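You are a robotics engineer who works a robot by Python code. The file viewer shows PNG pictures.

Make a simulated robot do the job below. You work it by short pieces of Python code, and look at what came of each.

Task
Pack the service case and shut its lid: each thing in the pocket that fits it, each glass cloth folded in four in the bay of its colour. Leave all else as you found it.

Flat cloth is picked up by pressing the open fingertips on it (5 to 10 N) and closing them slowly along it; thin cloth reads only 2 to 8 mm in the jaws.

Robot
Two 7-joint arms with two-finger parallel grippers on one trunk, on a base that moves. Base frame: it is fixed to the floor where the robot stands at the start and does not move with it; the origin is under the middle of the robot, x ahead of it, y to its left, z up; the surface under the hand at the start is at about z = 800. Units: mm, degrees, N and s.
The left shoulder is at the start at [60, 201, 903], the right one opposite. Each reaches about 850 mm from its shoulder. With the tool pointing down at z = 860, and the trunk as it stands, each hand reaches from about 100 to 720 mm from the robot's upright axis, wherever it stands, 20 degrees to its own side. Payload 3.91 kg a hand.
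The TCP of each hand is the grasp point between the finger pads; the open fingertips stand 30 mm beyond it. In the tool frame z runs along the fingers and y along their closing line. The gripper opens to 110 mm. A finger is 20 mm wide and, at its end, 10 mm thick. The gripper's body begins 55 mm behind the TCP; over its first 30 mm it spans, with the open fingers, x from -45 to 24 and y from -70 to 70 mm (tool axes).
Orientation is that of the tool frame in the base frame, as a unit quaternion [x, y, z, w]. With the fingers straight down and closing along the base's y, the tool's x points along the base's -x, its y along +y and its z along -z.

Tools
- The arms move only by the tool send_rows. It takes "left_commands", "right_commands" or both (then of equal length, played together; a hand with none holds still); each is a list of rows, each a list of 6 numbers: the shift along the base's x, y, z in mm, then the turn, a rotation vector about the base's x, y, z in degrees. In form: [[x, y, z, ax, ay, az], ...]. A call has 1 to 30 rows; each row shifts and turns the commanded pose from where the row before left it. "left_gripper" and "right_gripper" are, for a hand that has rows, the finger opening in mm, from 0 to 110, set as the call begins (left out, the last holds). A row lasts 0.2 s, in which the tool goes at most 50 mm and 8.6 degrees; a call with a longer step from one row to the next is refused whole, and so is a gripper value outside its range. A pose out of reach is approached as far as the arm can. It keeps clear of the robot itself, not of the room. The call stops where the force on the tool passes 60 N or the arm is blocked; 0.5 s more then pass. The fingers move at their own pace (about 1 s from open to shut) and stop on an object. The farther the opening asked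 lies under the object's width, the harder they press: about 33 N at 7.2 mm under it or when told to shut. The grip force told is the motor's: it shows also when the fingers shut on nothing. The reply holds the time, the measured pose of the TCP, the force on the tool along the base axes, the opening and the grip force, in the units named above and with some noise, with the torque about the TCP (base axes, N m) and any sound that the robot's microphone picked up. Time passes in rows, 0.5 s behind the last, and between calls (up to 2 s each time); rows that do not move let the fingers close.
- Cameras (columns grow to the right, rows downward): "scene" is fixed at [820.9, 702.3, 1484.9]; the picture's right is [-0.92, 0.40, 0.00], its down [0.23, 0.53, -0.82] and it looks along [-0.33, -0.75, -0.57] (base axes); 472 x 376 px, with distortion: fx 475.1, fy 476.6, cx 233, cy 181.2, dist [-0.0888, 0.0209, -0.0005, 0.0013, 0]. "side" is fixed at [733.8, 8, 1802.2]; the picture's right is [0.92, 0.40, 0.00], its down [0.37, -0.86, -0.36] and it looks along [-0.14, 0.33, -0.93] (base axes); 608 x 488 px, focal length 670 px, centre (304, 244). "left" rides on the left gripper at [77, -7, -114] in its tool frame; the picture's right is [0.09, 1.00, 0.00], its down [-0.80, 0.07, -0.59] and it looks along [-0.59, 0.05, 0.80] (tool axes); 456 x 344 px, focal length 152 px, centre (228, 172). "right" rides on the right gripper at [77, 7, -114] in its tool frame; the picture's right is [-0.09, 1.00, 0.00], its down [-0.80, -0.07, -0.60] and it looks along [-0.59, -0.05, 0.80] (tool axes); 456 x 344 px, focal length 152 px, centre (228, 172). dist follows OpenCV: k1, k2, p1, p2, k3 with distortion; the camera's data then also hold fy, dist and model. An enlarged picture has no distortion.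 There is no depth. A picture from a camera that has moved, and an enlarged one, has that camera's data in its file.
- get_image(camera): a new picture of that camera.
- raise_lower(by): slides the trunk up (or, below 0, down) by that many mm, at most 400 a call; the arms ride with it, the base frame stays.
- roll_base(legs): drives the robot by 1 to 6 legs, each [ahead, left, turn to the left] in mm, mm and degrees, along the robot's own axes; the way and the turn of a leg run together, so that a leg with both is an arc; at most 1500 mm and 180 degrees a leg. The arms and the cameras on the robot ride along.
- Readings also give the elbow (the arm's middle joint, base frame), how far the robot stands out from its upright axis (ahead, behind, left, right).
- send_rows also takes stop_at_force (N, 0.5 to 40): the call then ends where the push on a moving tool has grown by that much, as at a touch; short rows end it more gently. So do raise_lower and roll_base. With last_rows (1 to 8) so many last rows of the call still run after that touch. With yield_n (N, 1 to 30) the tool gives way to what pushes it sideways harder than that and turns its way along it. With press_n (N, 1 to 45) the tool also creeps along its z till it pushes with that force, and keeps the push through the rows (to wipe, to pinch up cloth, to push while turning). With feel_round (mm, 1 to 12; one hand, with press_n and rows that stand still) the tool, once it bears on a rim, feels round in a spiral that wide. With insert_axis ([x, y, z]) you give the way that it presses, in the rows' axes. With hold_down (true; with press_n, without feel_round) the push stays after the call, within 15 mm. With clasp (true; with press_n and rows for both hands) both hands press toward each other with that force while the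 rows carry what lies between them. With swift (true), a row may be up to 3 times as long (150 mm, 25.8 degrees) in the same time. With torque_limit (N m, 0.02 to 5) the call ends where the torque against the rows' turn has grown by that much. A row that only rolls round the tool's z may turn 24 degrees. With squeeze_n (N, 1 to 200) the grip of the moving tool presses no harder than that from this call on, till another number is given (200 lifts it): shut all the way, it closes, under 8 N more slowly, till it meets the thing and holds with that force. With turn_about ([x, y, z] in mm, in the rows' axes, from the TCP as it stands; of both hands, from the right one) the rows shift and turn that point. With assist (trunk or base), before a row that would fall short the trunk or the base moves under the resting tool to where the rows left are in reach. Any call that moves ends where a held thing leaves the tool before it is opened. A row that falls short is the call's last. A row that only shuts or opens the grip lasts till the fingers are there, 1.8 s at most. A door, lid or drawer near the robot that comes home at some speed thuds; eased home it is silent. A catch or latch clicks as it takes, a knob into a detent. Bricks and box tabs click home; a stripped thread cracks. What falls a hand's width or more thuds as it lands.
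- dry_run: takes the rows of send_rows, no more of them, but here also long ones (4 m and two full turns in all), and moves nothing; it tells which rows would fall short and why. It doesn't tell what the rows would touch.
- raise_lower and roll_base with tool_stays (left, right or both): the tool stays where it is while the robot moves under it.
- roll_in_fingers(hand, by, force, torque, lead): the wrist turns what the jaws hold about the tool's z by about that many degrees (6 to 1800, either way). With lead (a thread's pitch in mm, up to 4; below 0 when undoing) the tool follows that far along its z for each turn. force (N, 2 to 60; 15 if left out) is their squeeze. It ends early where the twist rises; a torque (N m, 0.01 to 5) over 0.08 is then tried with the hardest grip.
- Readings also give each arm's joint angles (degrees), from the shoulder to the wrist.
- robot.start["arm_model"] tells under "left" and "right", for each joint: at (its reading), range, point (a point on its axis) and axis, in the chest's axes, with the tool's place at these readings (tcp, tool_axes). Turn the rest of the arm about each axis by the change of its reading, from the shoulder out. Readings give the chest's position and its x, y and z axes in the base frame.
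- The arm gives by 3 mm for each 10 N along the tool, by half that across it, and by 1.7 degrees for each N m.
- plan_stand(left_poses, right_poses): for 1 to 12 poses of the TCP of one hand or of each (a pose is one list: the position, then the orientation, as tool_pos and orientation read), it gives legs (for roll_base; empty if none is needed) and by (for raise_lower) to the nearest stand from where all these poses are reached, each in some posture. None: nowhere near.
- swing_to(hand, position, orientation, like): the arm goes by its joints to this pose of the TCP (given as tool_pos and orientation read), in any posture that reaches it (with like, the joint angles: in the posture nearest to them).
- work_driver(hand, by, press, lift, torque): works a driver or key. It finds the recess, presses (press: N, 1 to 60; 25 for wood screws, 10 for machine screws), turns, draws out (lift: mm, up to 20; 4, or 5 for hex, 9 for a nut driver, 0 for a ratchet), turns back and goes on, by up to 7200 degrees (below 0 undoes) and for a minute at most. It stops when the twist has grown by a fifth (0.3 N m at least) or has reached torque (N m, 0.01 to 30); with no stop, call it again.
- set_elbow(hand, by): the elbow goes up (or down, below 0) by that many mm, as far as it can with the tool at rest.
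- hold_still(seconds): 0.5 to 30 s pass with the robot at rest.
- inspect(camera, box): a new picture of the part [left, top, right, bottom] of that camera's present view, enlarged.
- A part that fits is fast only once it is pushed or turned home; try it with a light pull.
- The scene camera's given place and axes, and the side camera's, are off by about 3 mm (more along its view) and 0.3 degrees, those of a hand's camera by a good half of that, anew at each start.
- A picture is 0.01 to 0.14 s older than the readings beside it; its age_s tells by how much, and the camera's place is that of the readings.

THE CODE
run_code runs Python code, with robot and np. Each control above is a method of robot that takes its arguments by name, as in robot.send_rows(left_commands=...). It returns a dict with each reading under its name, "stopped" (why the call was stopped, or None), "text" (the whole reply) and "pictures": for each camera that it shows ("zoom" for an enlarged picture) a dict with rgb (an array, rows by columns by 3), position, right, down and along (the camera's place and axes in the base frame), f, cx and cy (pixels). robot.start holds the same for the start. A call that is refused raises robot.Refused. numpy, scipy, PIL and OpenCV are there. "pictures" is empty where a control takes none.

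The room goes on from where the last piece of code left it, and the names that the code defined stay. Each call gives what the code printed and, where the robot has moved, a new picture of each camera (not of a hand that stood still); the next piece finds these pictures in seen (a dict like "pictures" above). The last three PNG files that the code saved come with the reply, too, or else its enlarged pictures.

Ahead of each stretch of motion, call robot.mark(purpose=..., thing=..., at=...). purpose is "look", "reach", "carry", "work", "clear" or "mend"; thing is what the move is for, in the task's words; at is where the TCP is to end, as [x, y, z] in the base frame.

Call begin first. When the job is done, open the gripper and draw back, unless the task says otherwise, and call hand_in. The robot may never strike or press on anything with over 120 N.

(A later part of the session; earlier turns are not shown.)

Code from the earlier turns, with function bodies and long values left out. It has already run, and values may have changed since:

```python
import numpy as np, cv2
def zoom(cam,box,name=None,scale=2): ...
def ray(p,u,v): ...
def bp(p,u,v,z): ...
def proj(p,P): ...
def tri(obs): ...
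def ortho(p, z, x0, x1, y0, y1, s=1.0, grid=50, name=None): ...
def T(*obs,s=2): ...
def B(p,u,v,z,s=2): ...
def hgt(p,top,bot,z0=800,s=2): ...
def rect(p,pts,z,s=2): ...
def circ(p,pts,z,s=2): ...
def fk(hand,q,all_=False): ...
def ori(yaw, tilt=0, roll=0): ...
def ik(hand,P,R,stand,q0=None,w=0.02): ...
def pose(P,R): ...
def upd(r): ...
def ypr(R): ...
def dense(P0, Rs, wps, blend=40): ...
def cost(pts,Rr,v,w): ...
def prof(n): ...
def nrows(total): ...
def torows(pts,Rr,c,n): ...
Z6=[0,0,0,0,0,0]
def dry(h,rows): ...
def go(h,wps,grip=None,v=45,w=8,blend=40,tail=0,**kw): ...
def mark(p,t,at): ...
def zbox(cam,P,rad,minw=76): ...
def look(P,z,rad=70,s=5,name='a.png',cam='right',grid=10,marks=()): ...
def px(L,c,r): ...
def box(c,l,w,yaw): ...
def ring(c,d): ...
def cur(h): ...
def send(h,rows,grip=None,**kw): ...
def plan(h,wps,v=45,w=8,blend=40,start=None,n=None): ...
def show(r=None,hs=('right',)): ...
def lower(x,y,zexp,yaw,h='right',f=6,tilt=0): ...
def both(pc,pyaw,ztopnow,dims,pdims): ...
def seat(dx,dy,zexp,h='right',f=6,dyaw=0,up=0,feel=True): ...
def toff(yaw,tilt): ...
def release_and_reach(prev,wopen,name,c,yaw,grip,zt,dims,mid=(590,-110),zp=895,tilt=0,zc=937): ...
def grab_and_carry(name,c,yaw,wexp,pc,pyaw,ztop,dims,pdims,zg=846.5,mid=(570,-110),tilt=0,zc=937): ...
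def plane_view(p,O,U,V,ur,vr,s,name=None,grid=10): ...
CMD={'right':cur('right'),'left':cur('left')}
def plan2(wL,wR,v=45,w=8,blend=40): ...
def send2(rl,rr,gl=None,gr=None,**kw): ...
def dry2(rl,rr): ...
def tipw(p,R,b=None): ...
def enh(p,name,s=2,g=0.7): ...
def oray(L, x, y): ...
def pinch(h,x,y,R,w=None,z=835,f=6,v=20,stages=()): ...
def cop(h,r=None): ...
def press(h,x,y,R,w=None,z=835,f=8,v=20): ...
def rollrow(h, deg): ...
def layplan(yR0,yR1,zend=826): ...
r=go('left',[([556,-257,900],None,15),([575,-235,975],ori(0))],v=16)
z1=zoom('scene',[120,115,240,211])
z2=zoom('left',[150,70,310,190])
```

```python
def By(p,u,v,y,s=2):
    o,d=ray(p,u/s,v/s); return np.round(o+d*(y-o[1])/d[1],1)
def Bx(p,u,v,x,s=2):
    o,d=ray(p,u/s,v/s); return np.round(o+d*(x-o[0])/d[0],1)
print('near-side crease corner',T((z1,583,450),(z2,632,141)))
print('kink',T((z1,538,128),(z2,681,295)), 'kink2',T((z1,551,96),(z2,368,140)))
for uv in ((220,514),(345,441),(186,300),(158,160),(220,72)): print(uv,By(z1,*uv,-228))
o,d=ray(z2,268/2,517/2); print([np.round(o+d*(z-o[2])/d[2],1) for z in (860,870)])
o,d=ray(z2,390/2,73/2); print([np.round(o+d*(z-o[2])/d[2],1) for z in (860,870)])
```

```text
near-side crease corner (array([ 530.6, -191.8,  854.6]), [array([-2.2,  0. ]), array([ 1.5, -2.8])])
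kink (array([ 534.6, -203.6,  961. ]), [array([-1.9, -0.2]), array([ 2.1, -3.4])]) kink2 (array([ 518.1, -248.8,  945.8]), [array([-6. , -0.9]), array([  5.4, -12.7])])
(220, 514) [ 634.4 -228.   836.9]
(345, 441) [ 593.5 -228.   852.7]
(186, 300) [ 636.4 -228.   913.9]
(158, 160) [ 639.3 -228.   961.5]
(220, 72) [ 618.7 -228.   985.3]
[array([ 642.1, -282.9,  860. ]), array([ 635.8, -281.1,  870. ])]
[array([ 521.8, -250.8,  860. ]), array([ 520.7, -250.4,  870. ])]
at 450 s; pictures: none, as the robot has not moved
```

```python
wps=[tipw([625,-120,975],ori(0),50),tipw([656,5,968],ori(0),25),tipw([656,62,910],ori(0),20),tipw([656,150,906],ori(0,0,-8),25),tipw([656,192,880],ori(0,0,-20))]
rows=plan('left',wps,v=24)
d=robot.dry_run(left_commands=rows[:30]); print(len(rows),d['text'])
if 'every row' in d['text']:
    r=send('left',rows); show(r,('left',))
    z1=zoom('scene',[120,230,270,350]); enh(z1,'z.png',2,0.8)
    z2=zoom('left',[90,50,330,230]); enh(z2,'l.png',2,0.7)
```

```text
22 every row is in reach
left [656.7 201.5 904.1] err [ 0.7 -0.8 -4.1] ypr [ -0.4  -0.1 -19.6] F [0.0, -0.4, 0.2] w 4.4 gf 3.3 q [ 37  35   8  80  -6  65 -29]
at 456 s; pictures: scene, left, side, z.png, l.png
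```

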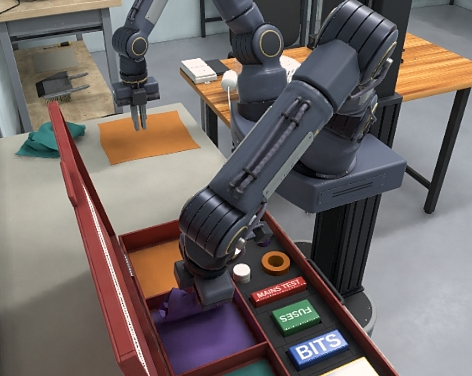

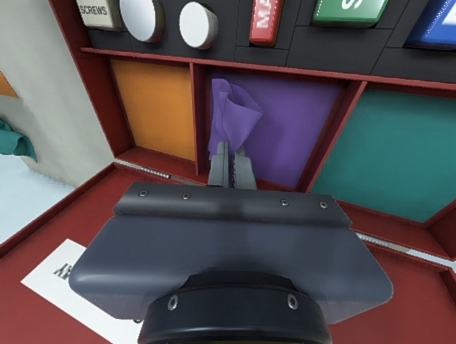

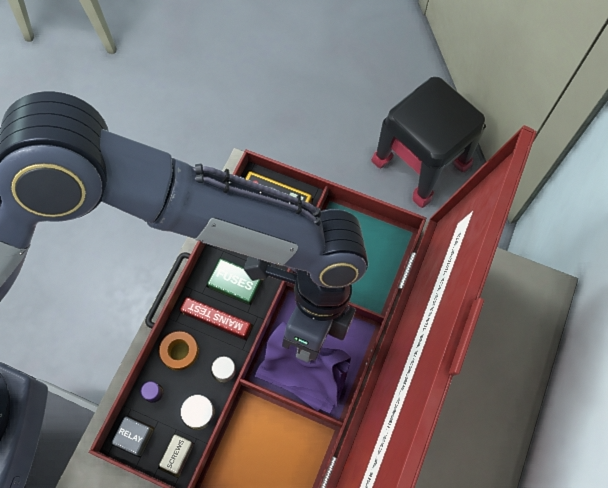

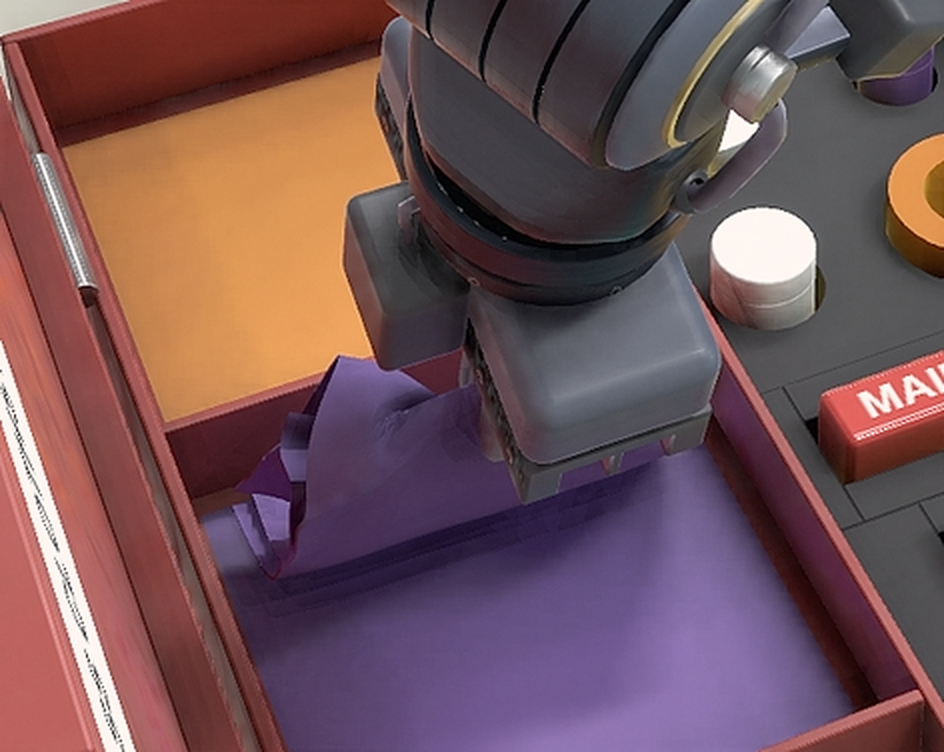

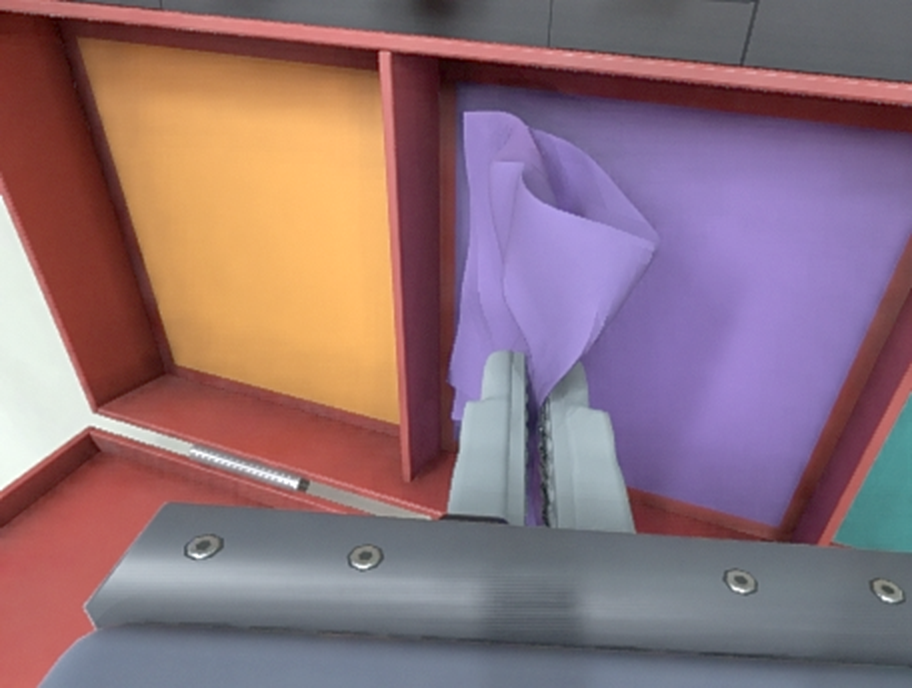

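```python
z4=zoom('side',[245,325,365,421]); enh(z4,'z.png',2,0.8)
z5=zoom('scene',[140,275,200,323]); enh(z5,'l.png',2,0.7)
ortho(z4,812,570,750,110,300,4,10,'r.png');
```

```text
at 456 s; pictures: z.png, l.png, r.png
```

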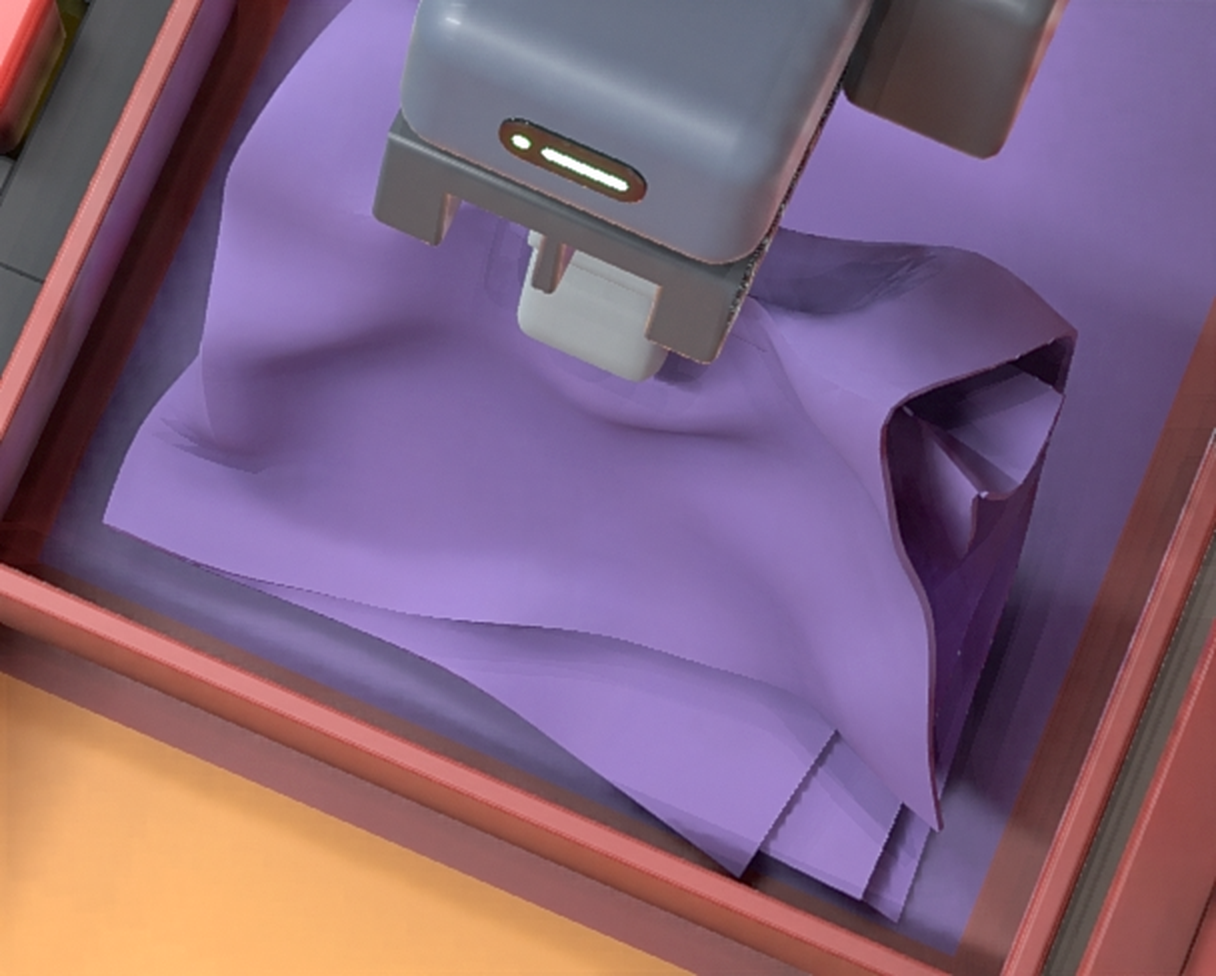

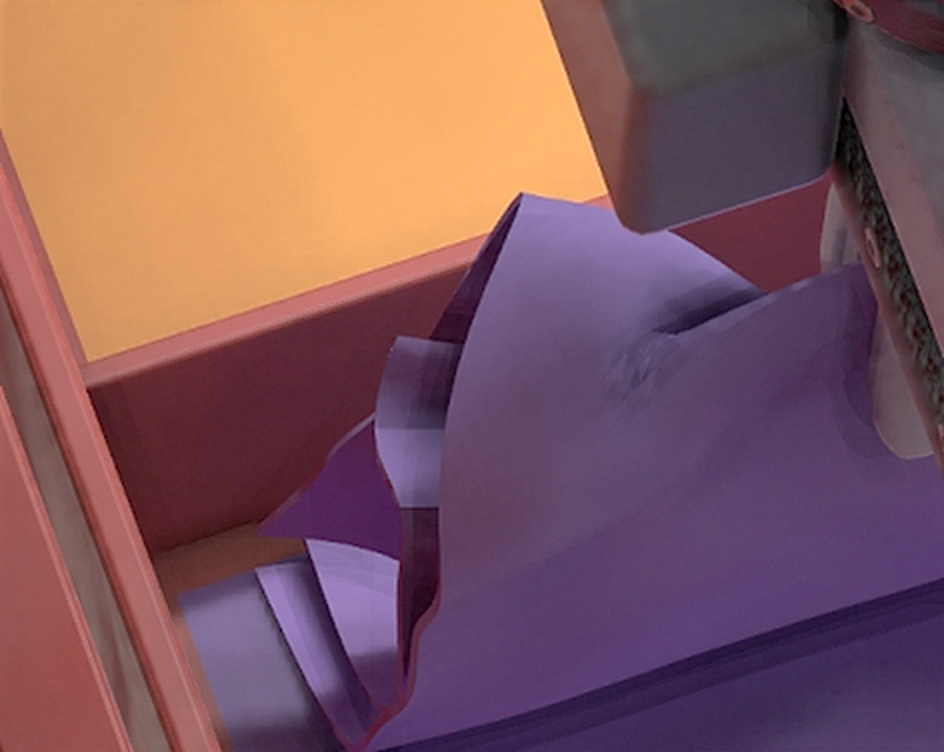

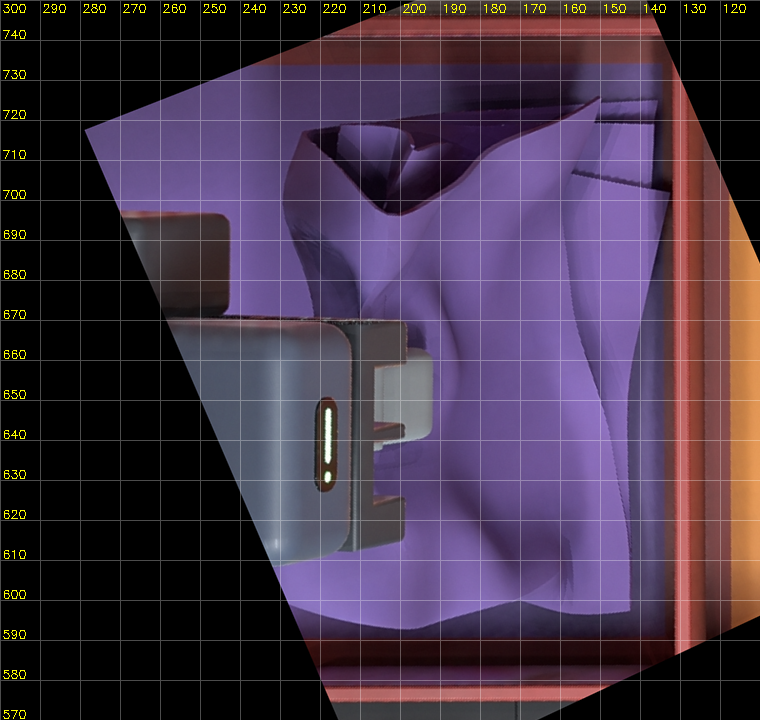

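```python
Re=ori(0,0,-38)
r=go('left',[tipw([656,224,855],ori(0,0,-30),15),tipw([656,240,829],Re)],v=12)
z4=zoom('side',[245,300,385,412]); enh(z4,'a.png',2,0.8)
mark('clear','purple glass cloth',[640,270,940])
rows=[Z6]*2+plan('left',[tipw([656,268,862],Re,10),tipw([652,280,900],ori(0,0,-25),20),tipw([620,200,960],ori(-20,0,-5))],v=20)
r=send('left',rows,24); show(r,('left',))
z2=zoom('left',[130,50,370,230]); enh(z2,'l.png',2,0.7)
z4=zoom('side',[245,300,385,412]); enh(z4,'z.png',2,0.8)
```

```text
left [657.6 259.8 847.2] err [ 1.6  1.3 -5.5] ypr [ -0.7   0.2 -37.8] F [0.4, -0.4, -0.3] w 4.4 gf 4.1 q [ 50  53  12  57   4  82 -43]
left [621.6 201.6 984.1] err [ 0.7 -0.9 -5.8] ypr [-20.2  -0.5  -5. ] F [0.1, 0.4, 0.7] w 23.6 gf 0.1 q [ 31  21   8  89 -20  67 -36]
at 462 s; pictures: scene, left, side, a.png, l.png, z.png
```

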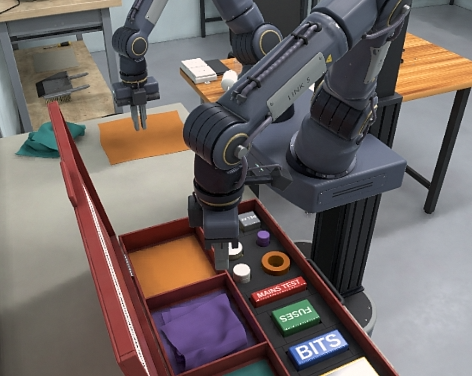

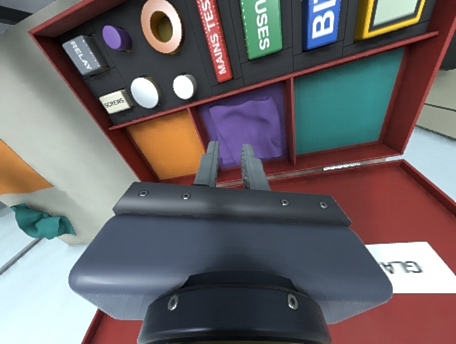

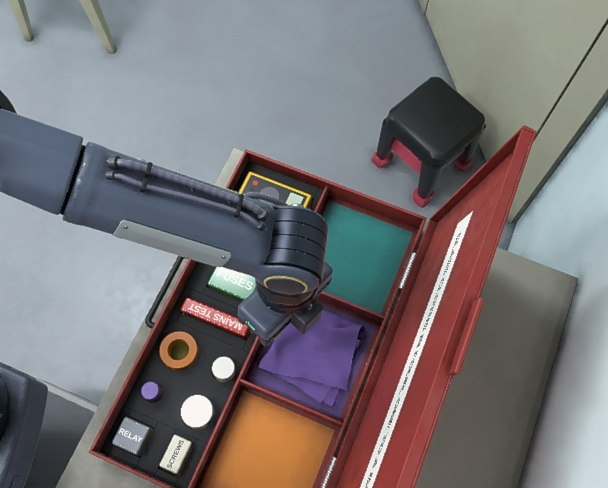

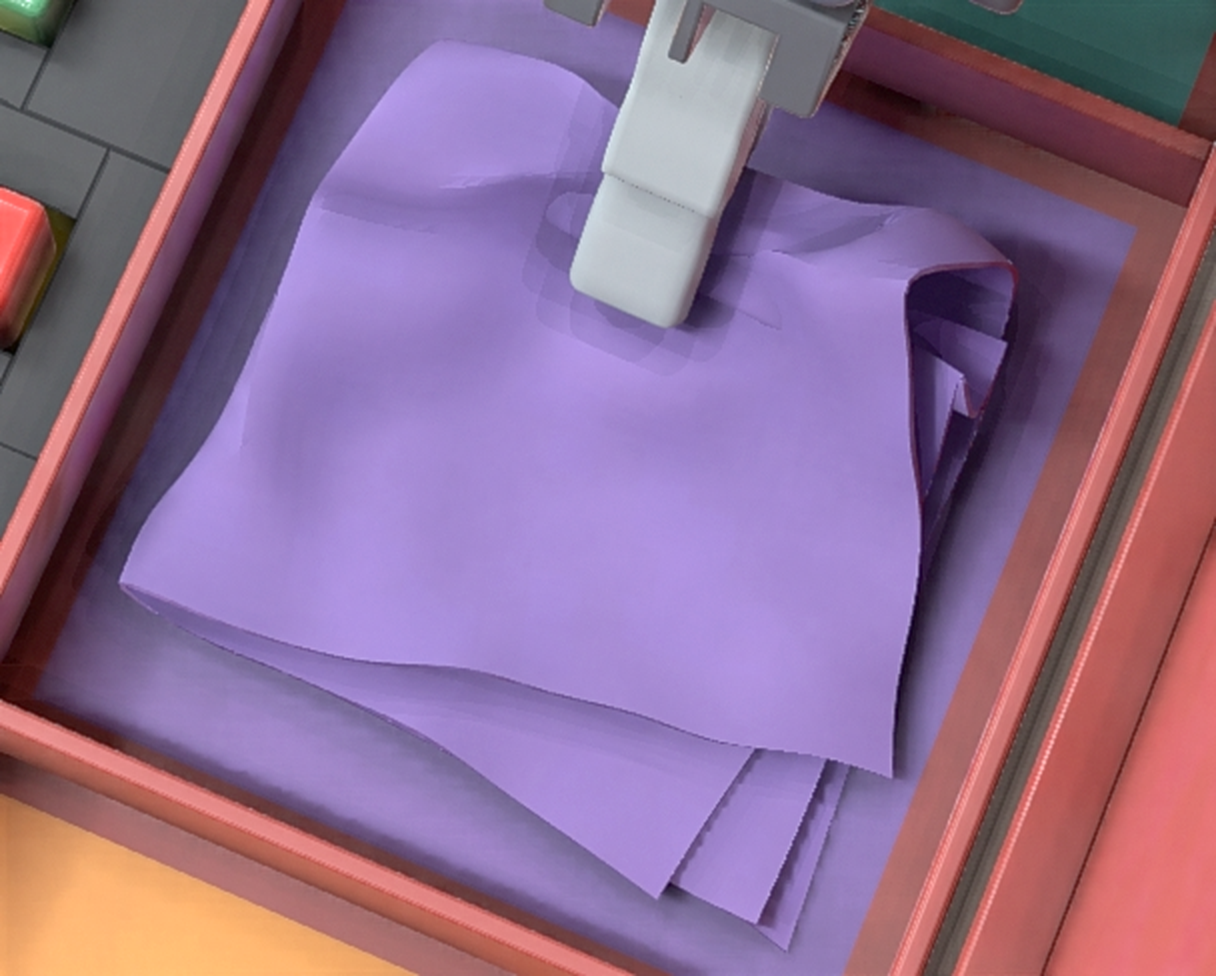

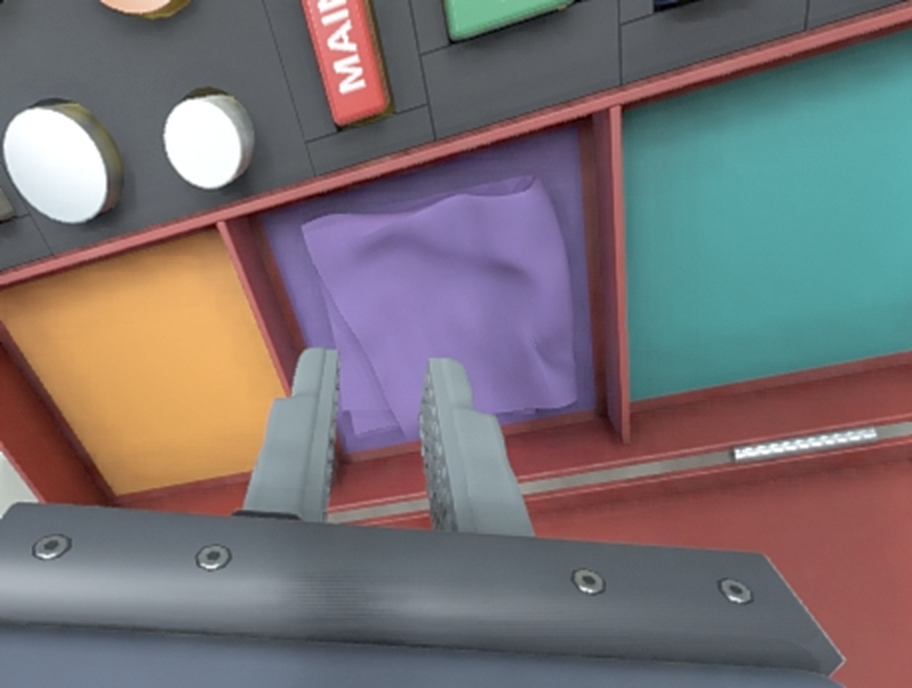

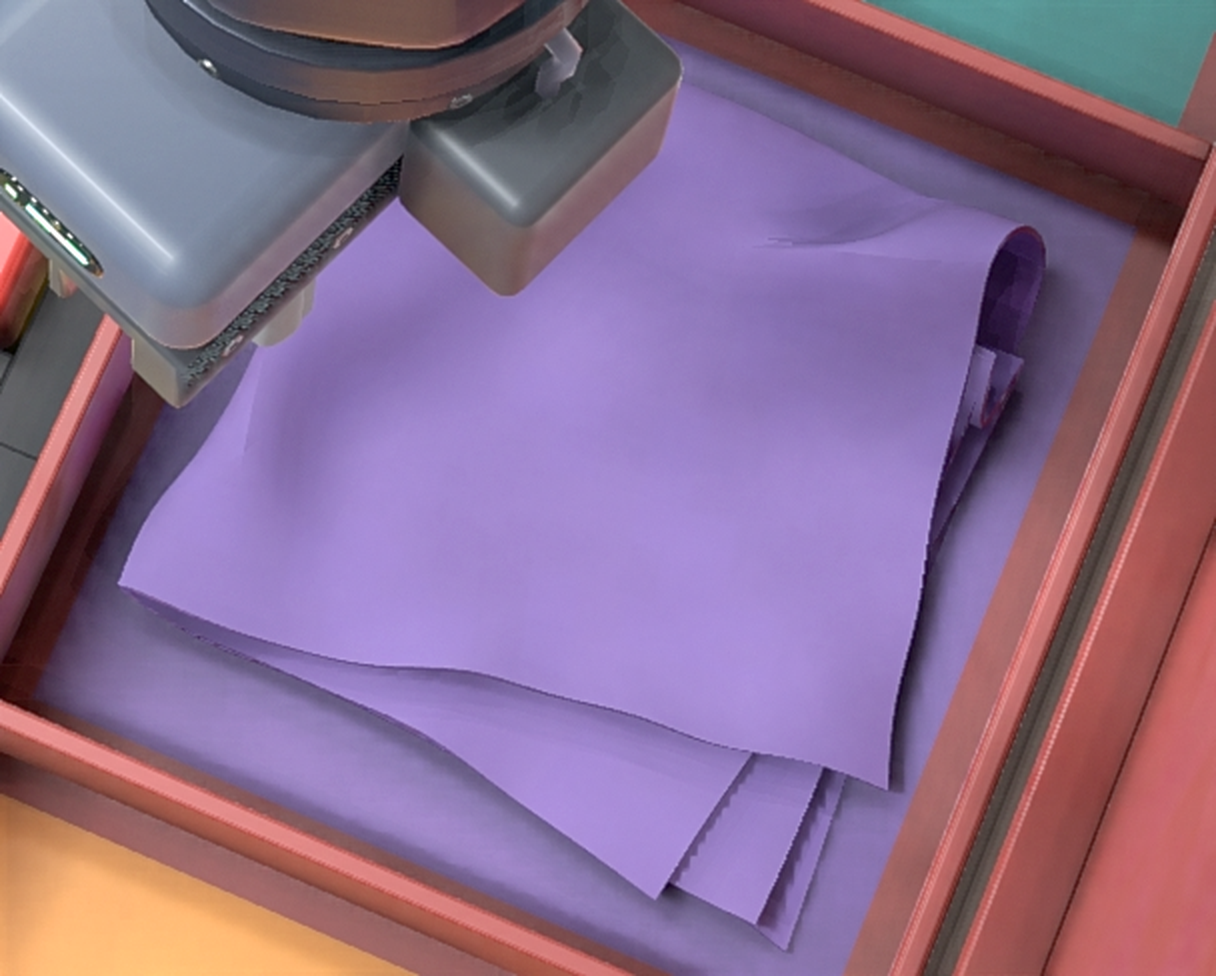

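```python
cs=[B(z4,888,790,818),B(z4,658,897,813),B(z4,757,924,811),B(z4,788,950,809)]
print(cs, [[round(float(np.linalg.norm(a[:2]-b[:2]))) for a in cs] for b in cs])
z5=zoom('scene',[140,280,260,376]); enh(z5,'l.png',2,0.7)
ortho(z4,813,570,750,110,300,4,10,'r.png');
```

```text
[array([730. , 175.7, 818. ]), array([701.4, 145. , 813. ]), array([718.2, 147.7, 811. ]), array([724.5, 146.1, 809. ])] [[0, 42, 30, 30], [42, 0, 17, 23], [30, 17, 0, 6], [30, 23, 6, 0]]
at 462 s; pictures: l.png, r.png
```

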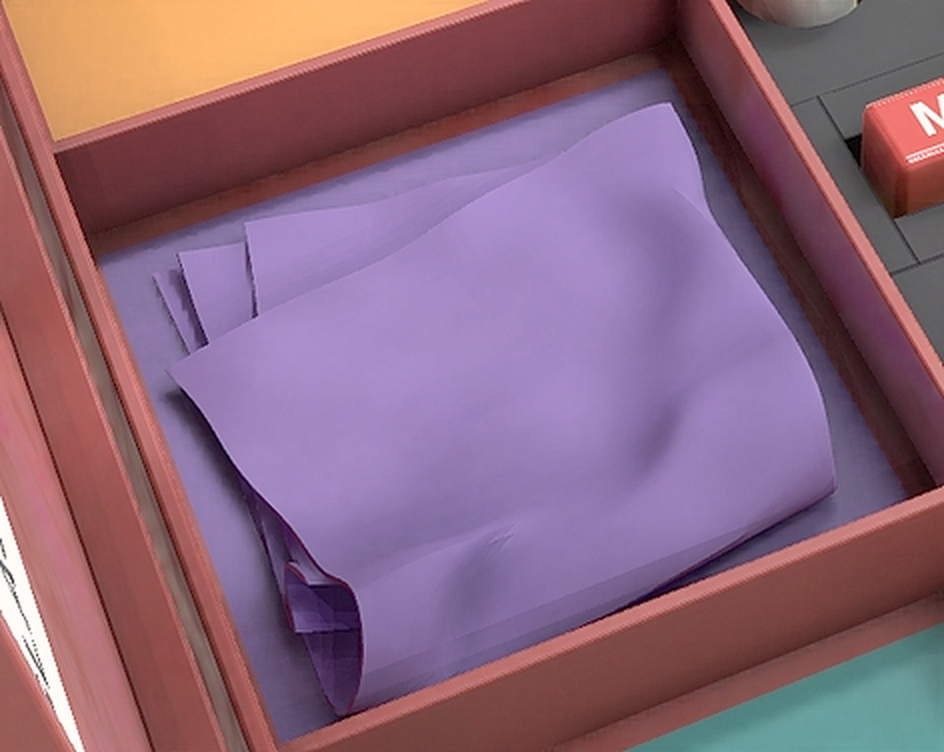

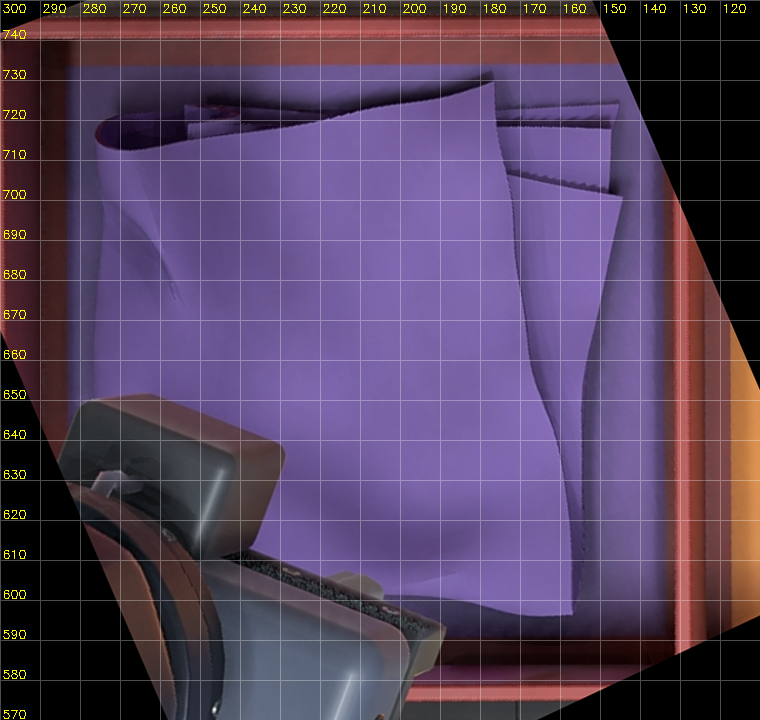

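```python
Rp=ori(3)
mark('mend','purple glass cloth',[698,208,843])
r=go('left',[([697,208,900],Rp,25),([697,208,851],Rp)],grip=30,v=25)
r=send('left',[Z6]*4,press_n=5); show(r,('left',)); print(cop('left'))
z4=zoom('side',[265,310,385,406]); enh(z4,'z.png',2,0.8)
z2=zoom('left',[110,60,350,240]); enh(z2,'l.png',2,0.7)
```

```text
left [697.2 209.1 845.6] err [ 0.2  1.1 -5.4] ypr [ 2.8 -0.3  0.3] F [0.2, -0.1, 0.0] w 30.4 gf 0.1 q [ 27  43   2  80 -26  51  -7]
left [697.4 208.5 842.8] err [0. 0. 0.] ypr [2.7 0.  0.3] F [0.9, 0.7, 5.5] w 32.0 gf 0.0 q [ 27  43   2  81 -26  50  -7]
(np.float64(-2.5), np.float64(-5.9), np.float64(5.5))
at 466 s; pictures: scene, left, side, z.png, l.png
```

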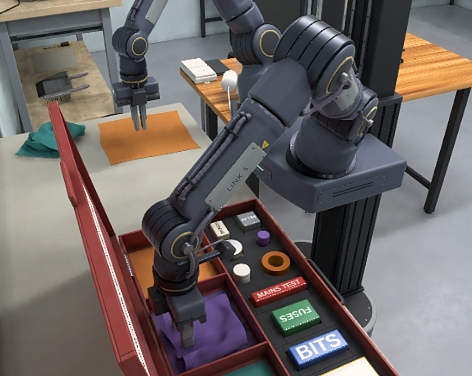

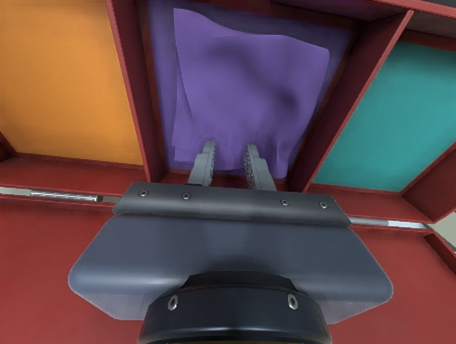

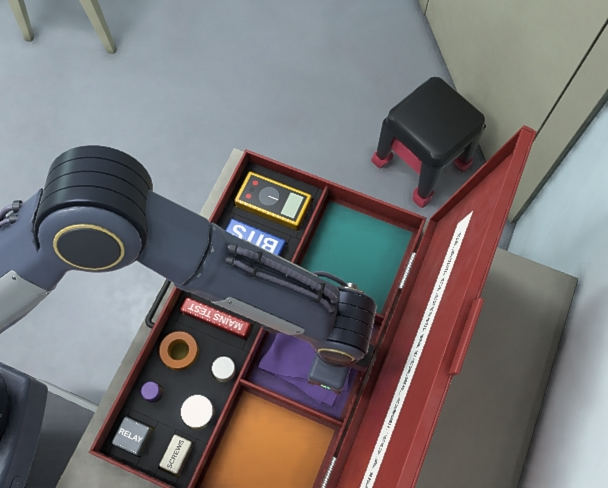

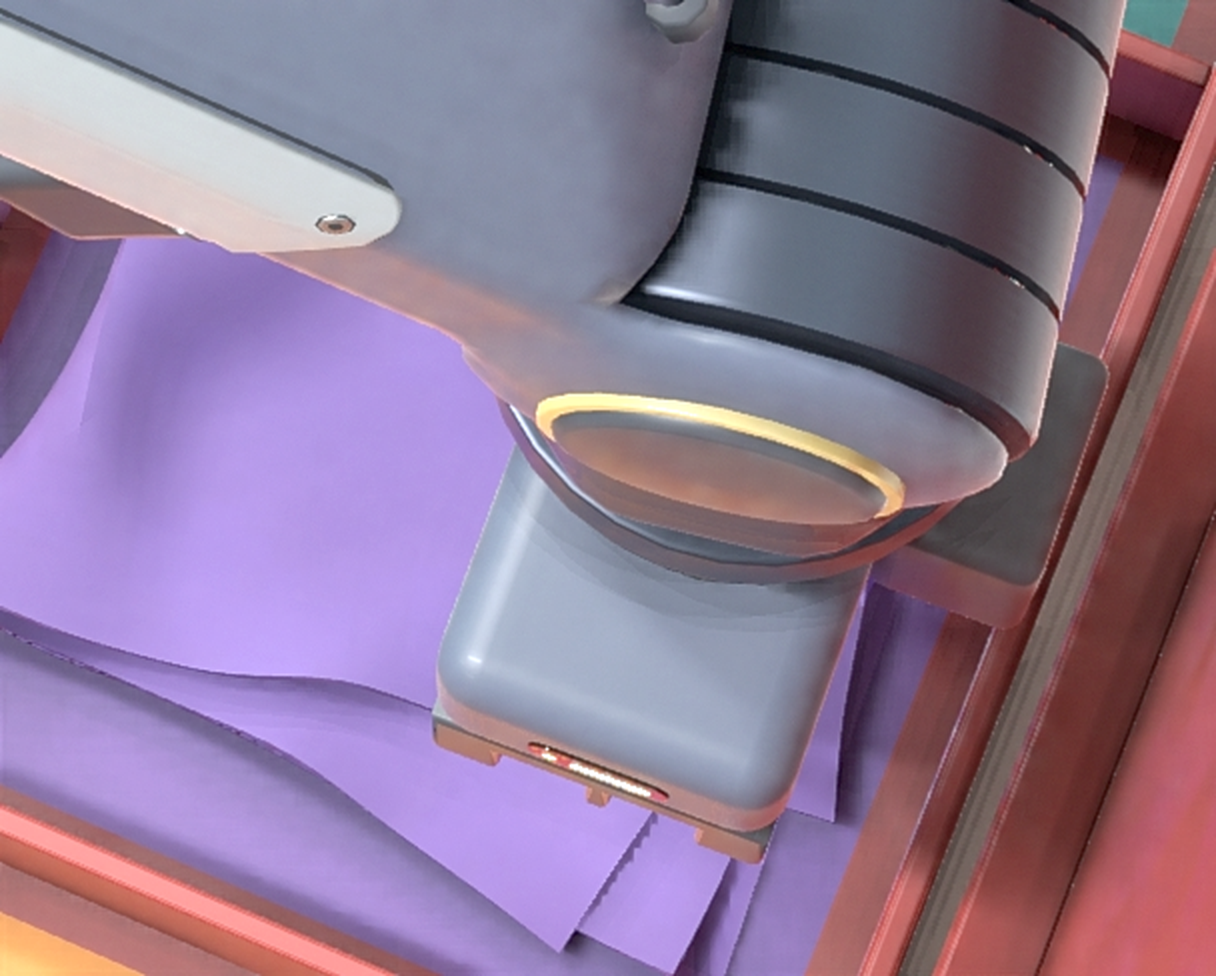

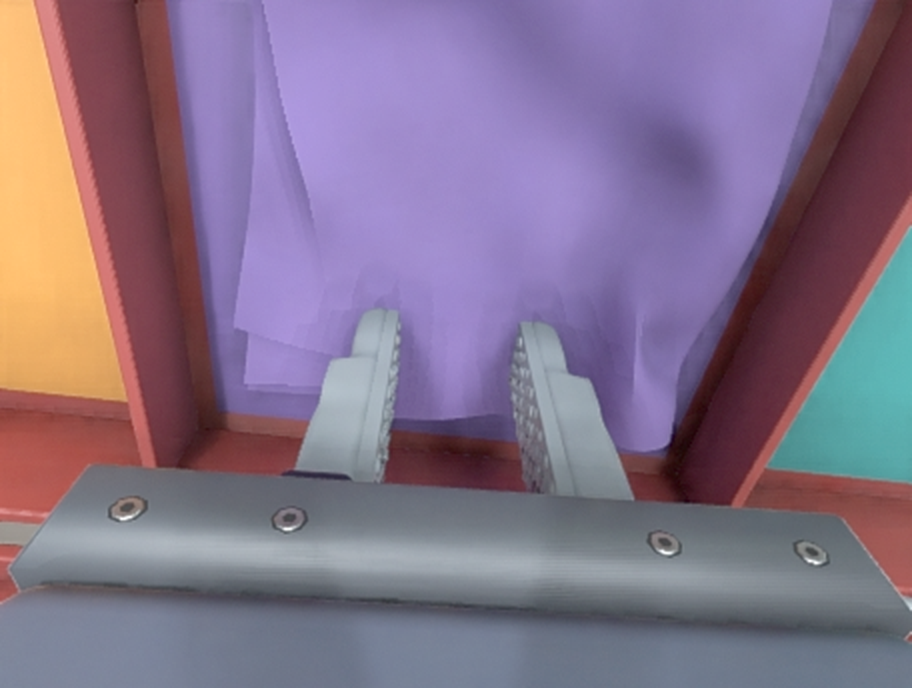

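```python
r=send('left',[Z6]*4,0,press_n=5); show(r,('left',))
z4=zoom('side',[265,330,385,426]); enh(z4,'z.png',2,0.8)
z2=zoom('left',[110,60,350,240]); enh(z2,'l.png',2,0.7)
z5=zoom('scene',[140,280,260,376]); enh(z5,'r.png',2,0.7)
```

```text
left [697.4 207.5 841.5] err [0. 0. 0.] ypr [ 3.  -0.1  0.4] F [-0.1, 0.0, 5.4] w 1.8 gf 1.8 q [ 27  43   2  81 -26  50  -7]
at 471 s; pictures: scene, left, side, z.png, l.png, r.png
```

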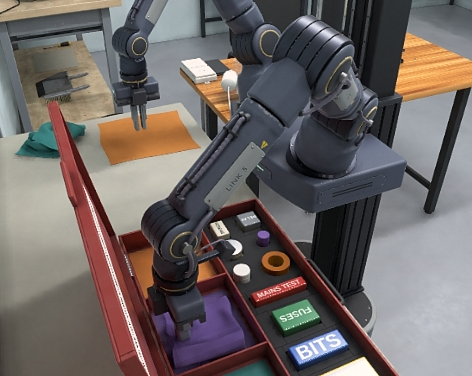

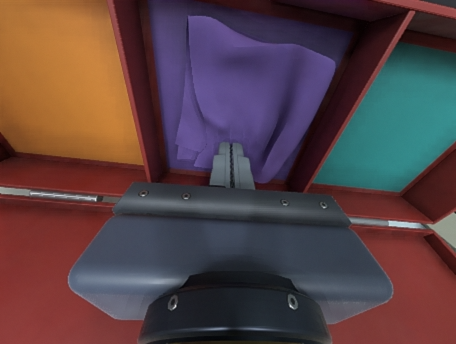

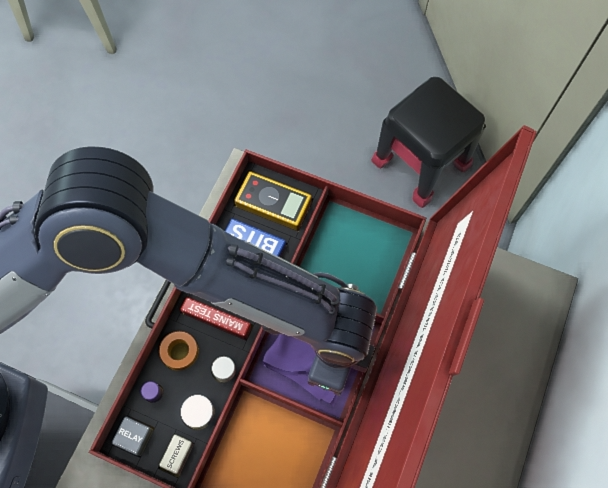

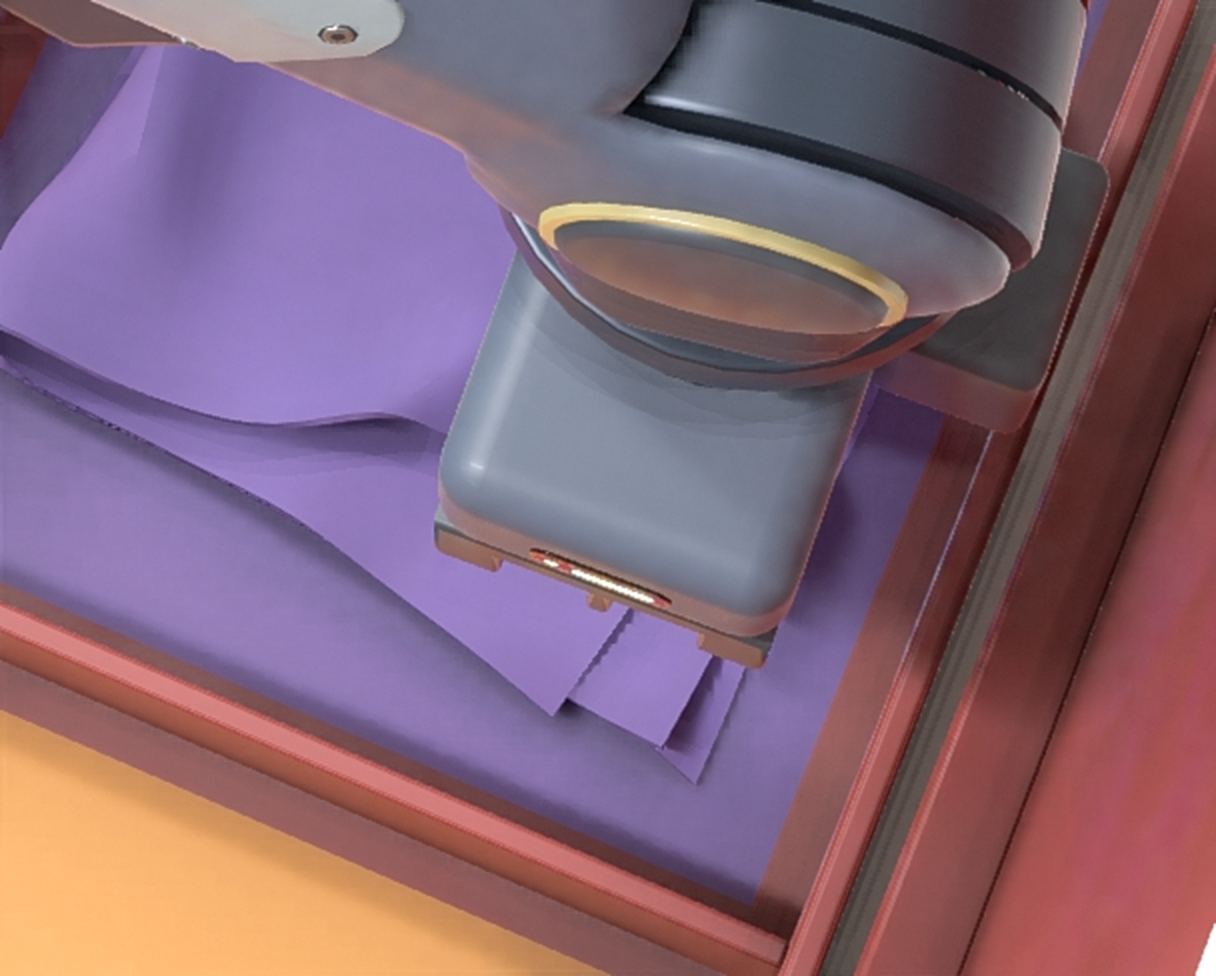

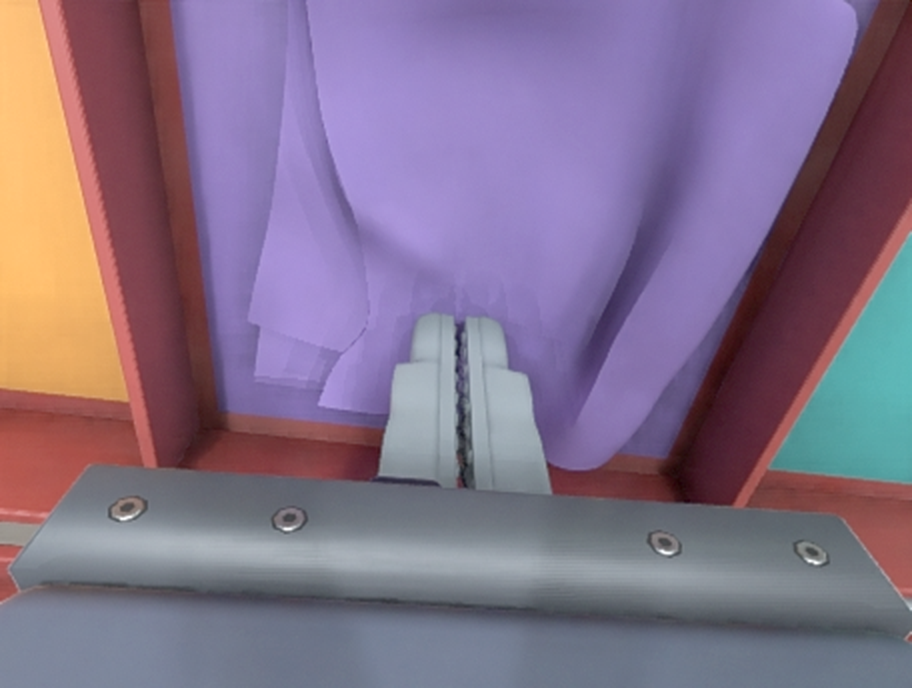

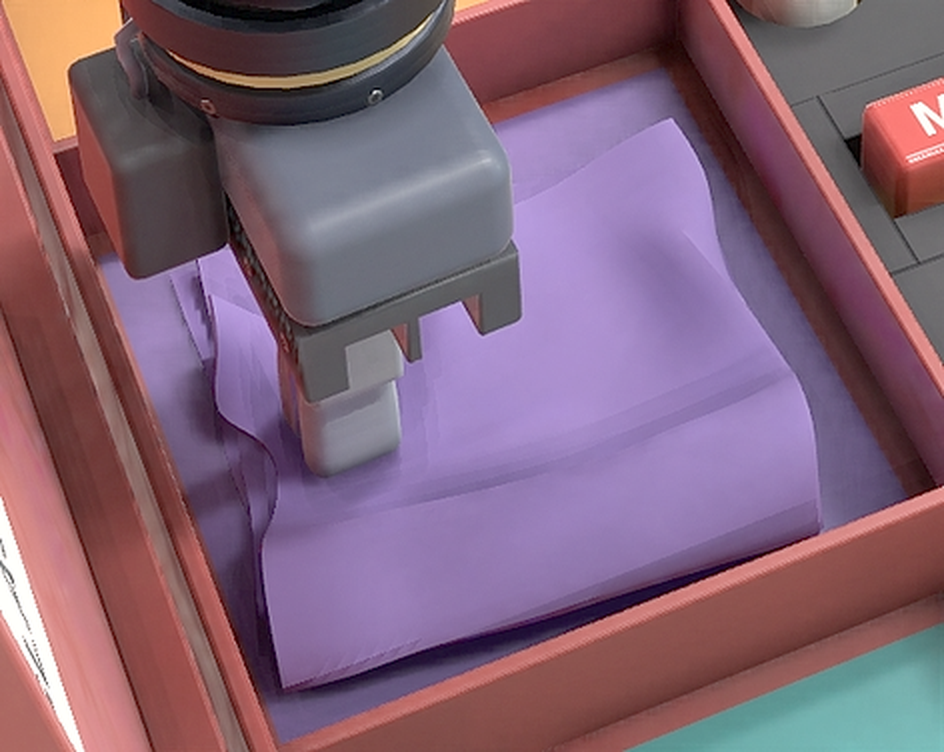

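```python
P,R=CMD['left']
r=go('left',[([697,204,857],Rp,6),([696,186,855],Rp)],v=8)
z4=zoom('side',[265,330,385,426]); enh(z4,'z.png',2,0.8)
z2=zoom('left',[110,60,350,240]); enh(z2,'l.png',2,0.7)
z5=zoom('scene',[140,280,260,376]); enh(z5,'r.png',2,0.7)
```

```text
left [695.7 187.  854.1] err [-0.3  1.  -0.9] ypr [ 2.6 -0.  -0.2] F [-0.2, -0.2, 0.3] w 0.2 gf 25.9 q [ 24  41   2  83 -26  50  -5]
at 473 s; pictures: scene, left, side, z.png, l.png, r.png
```

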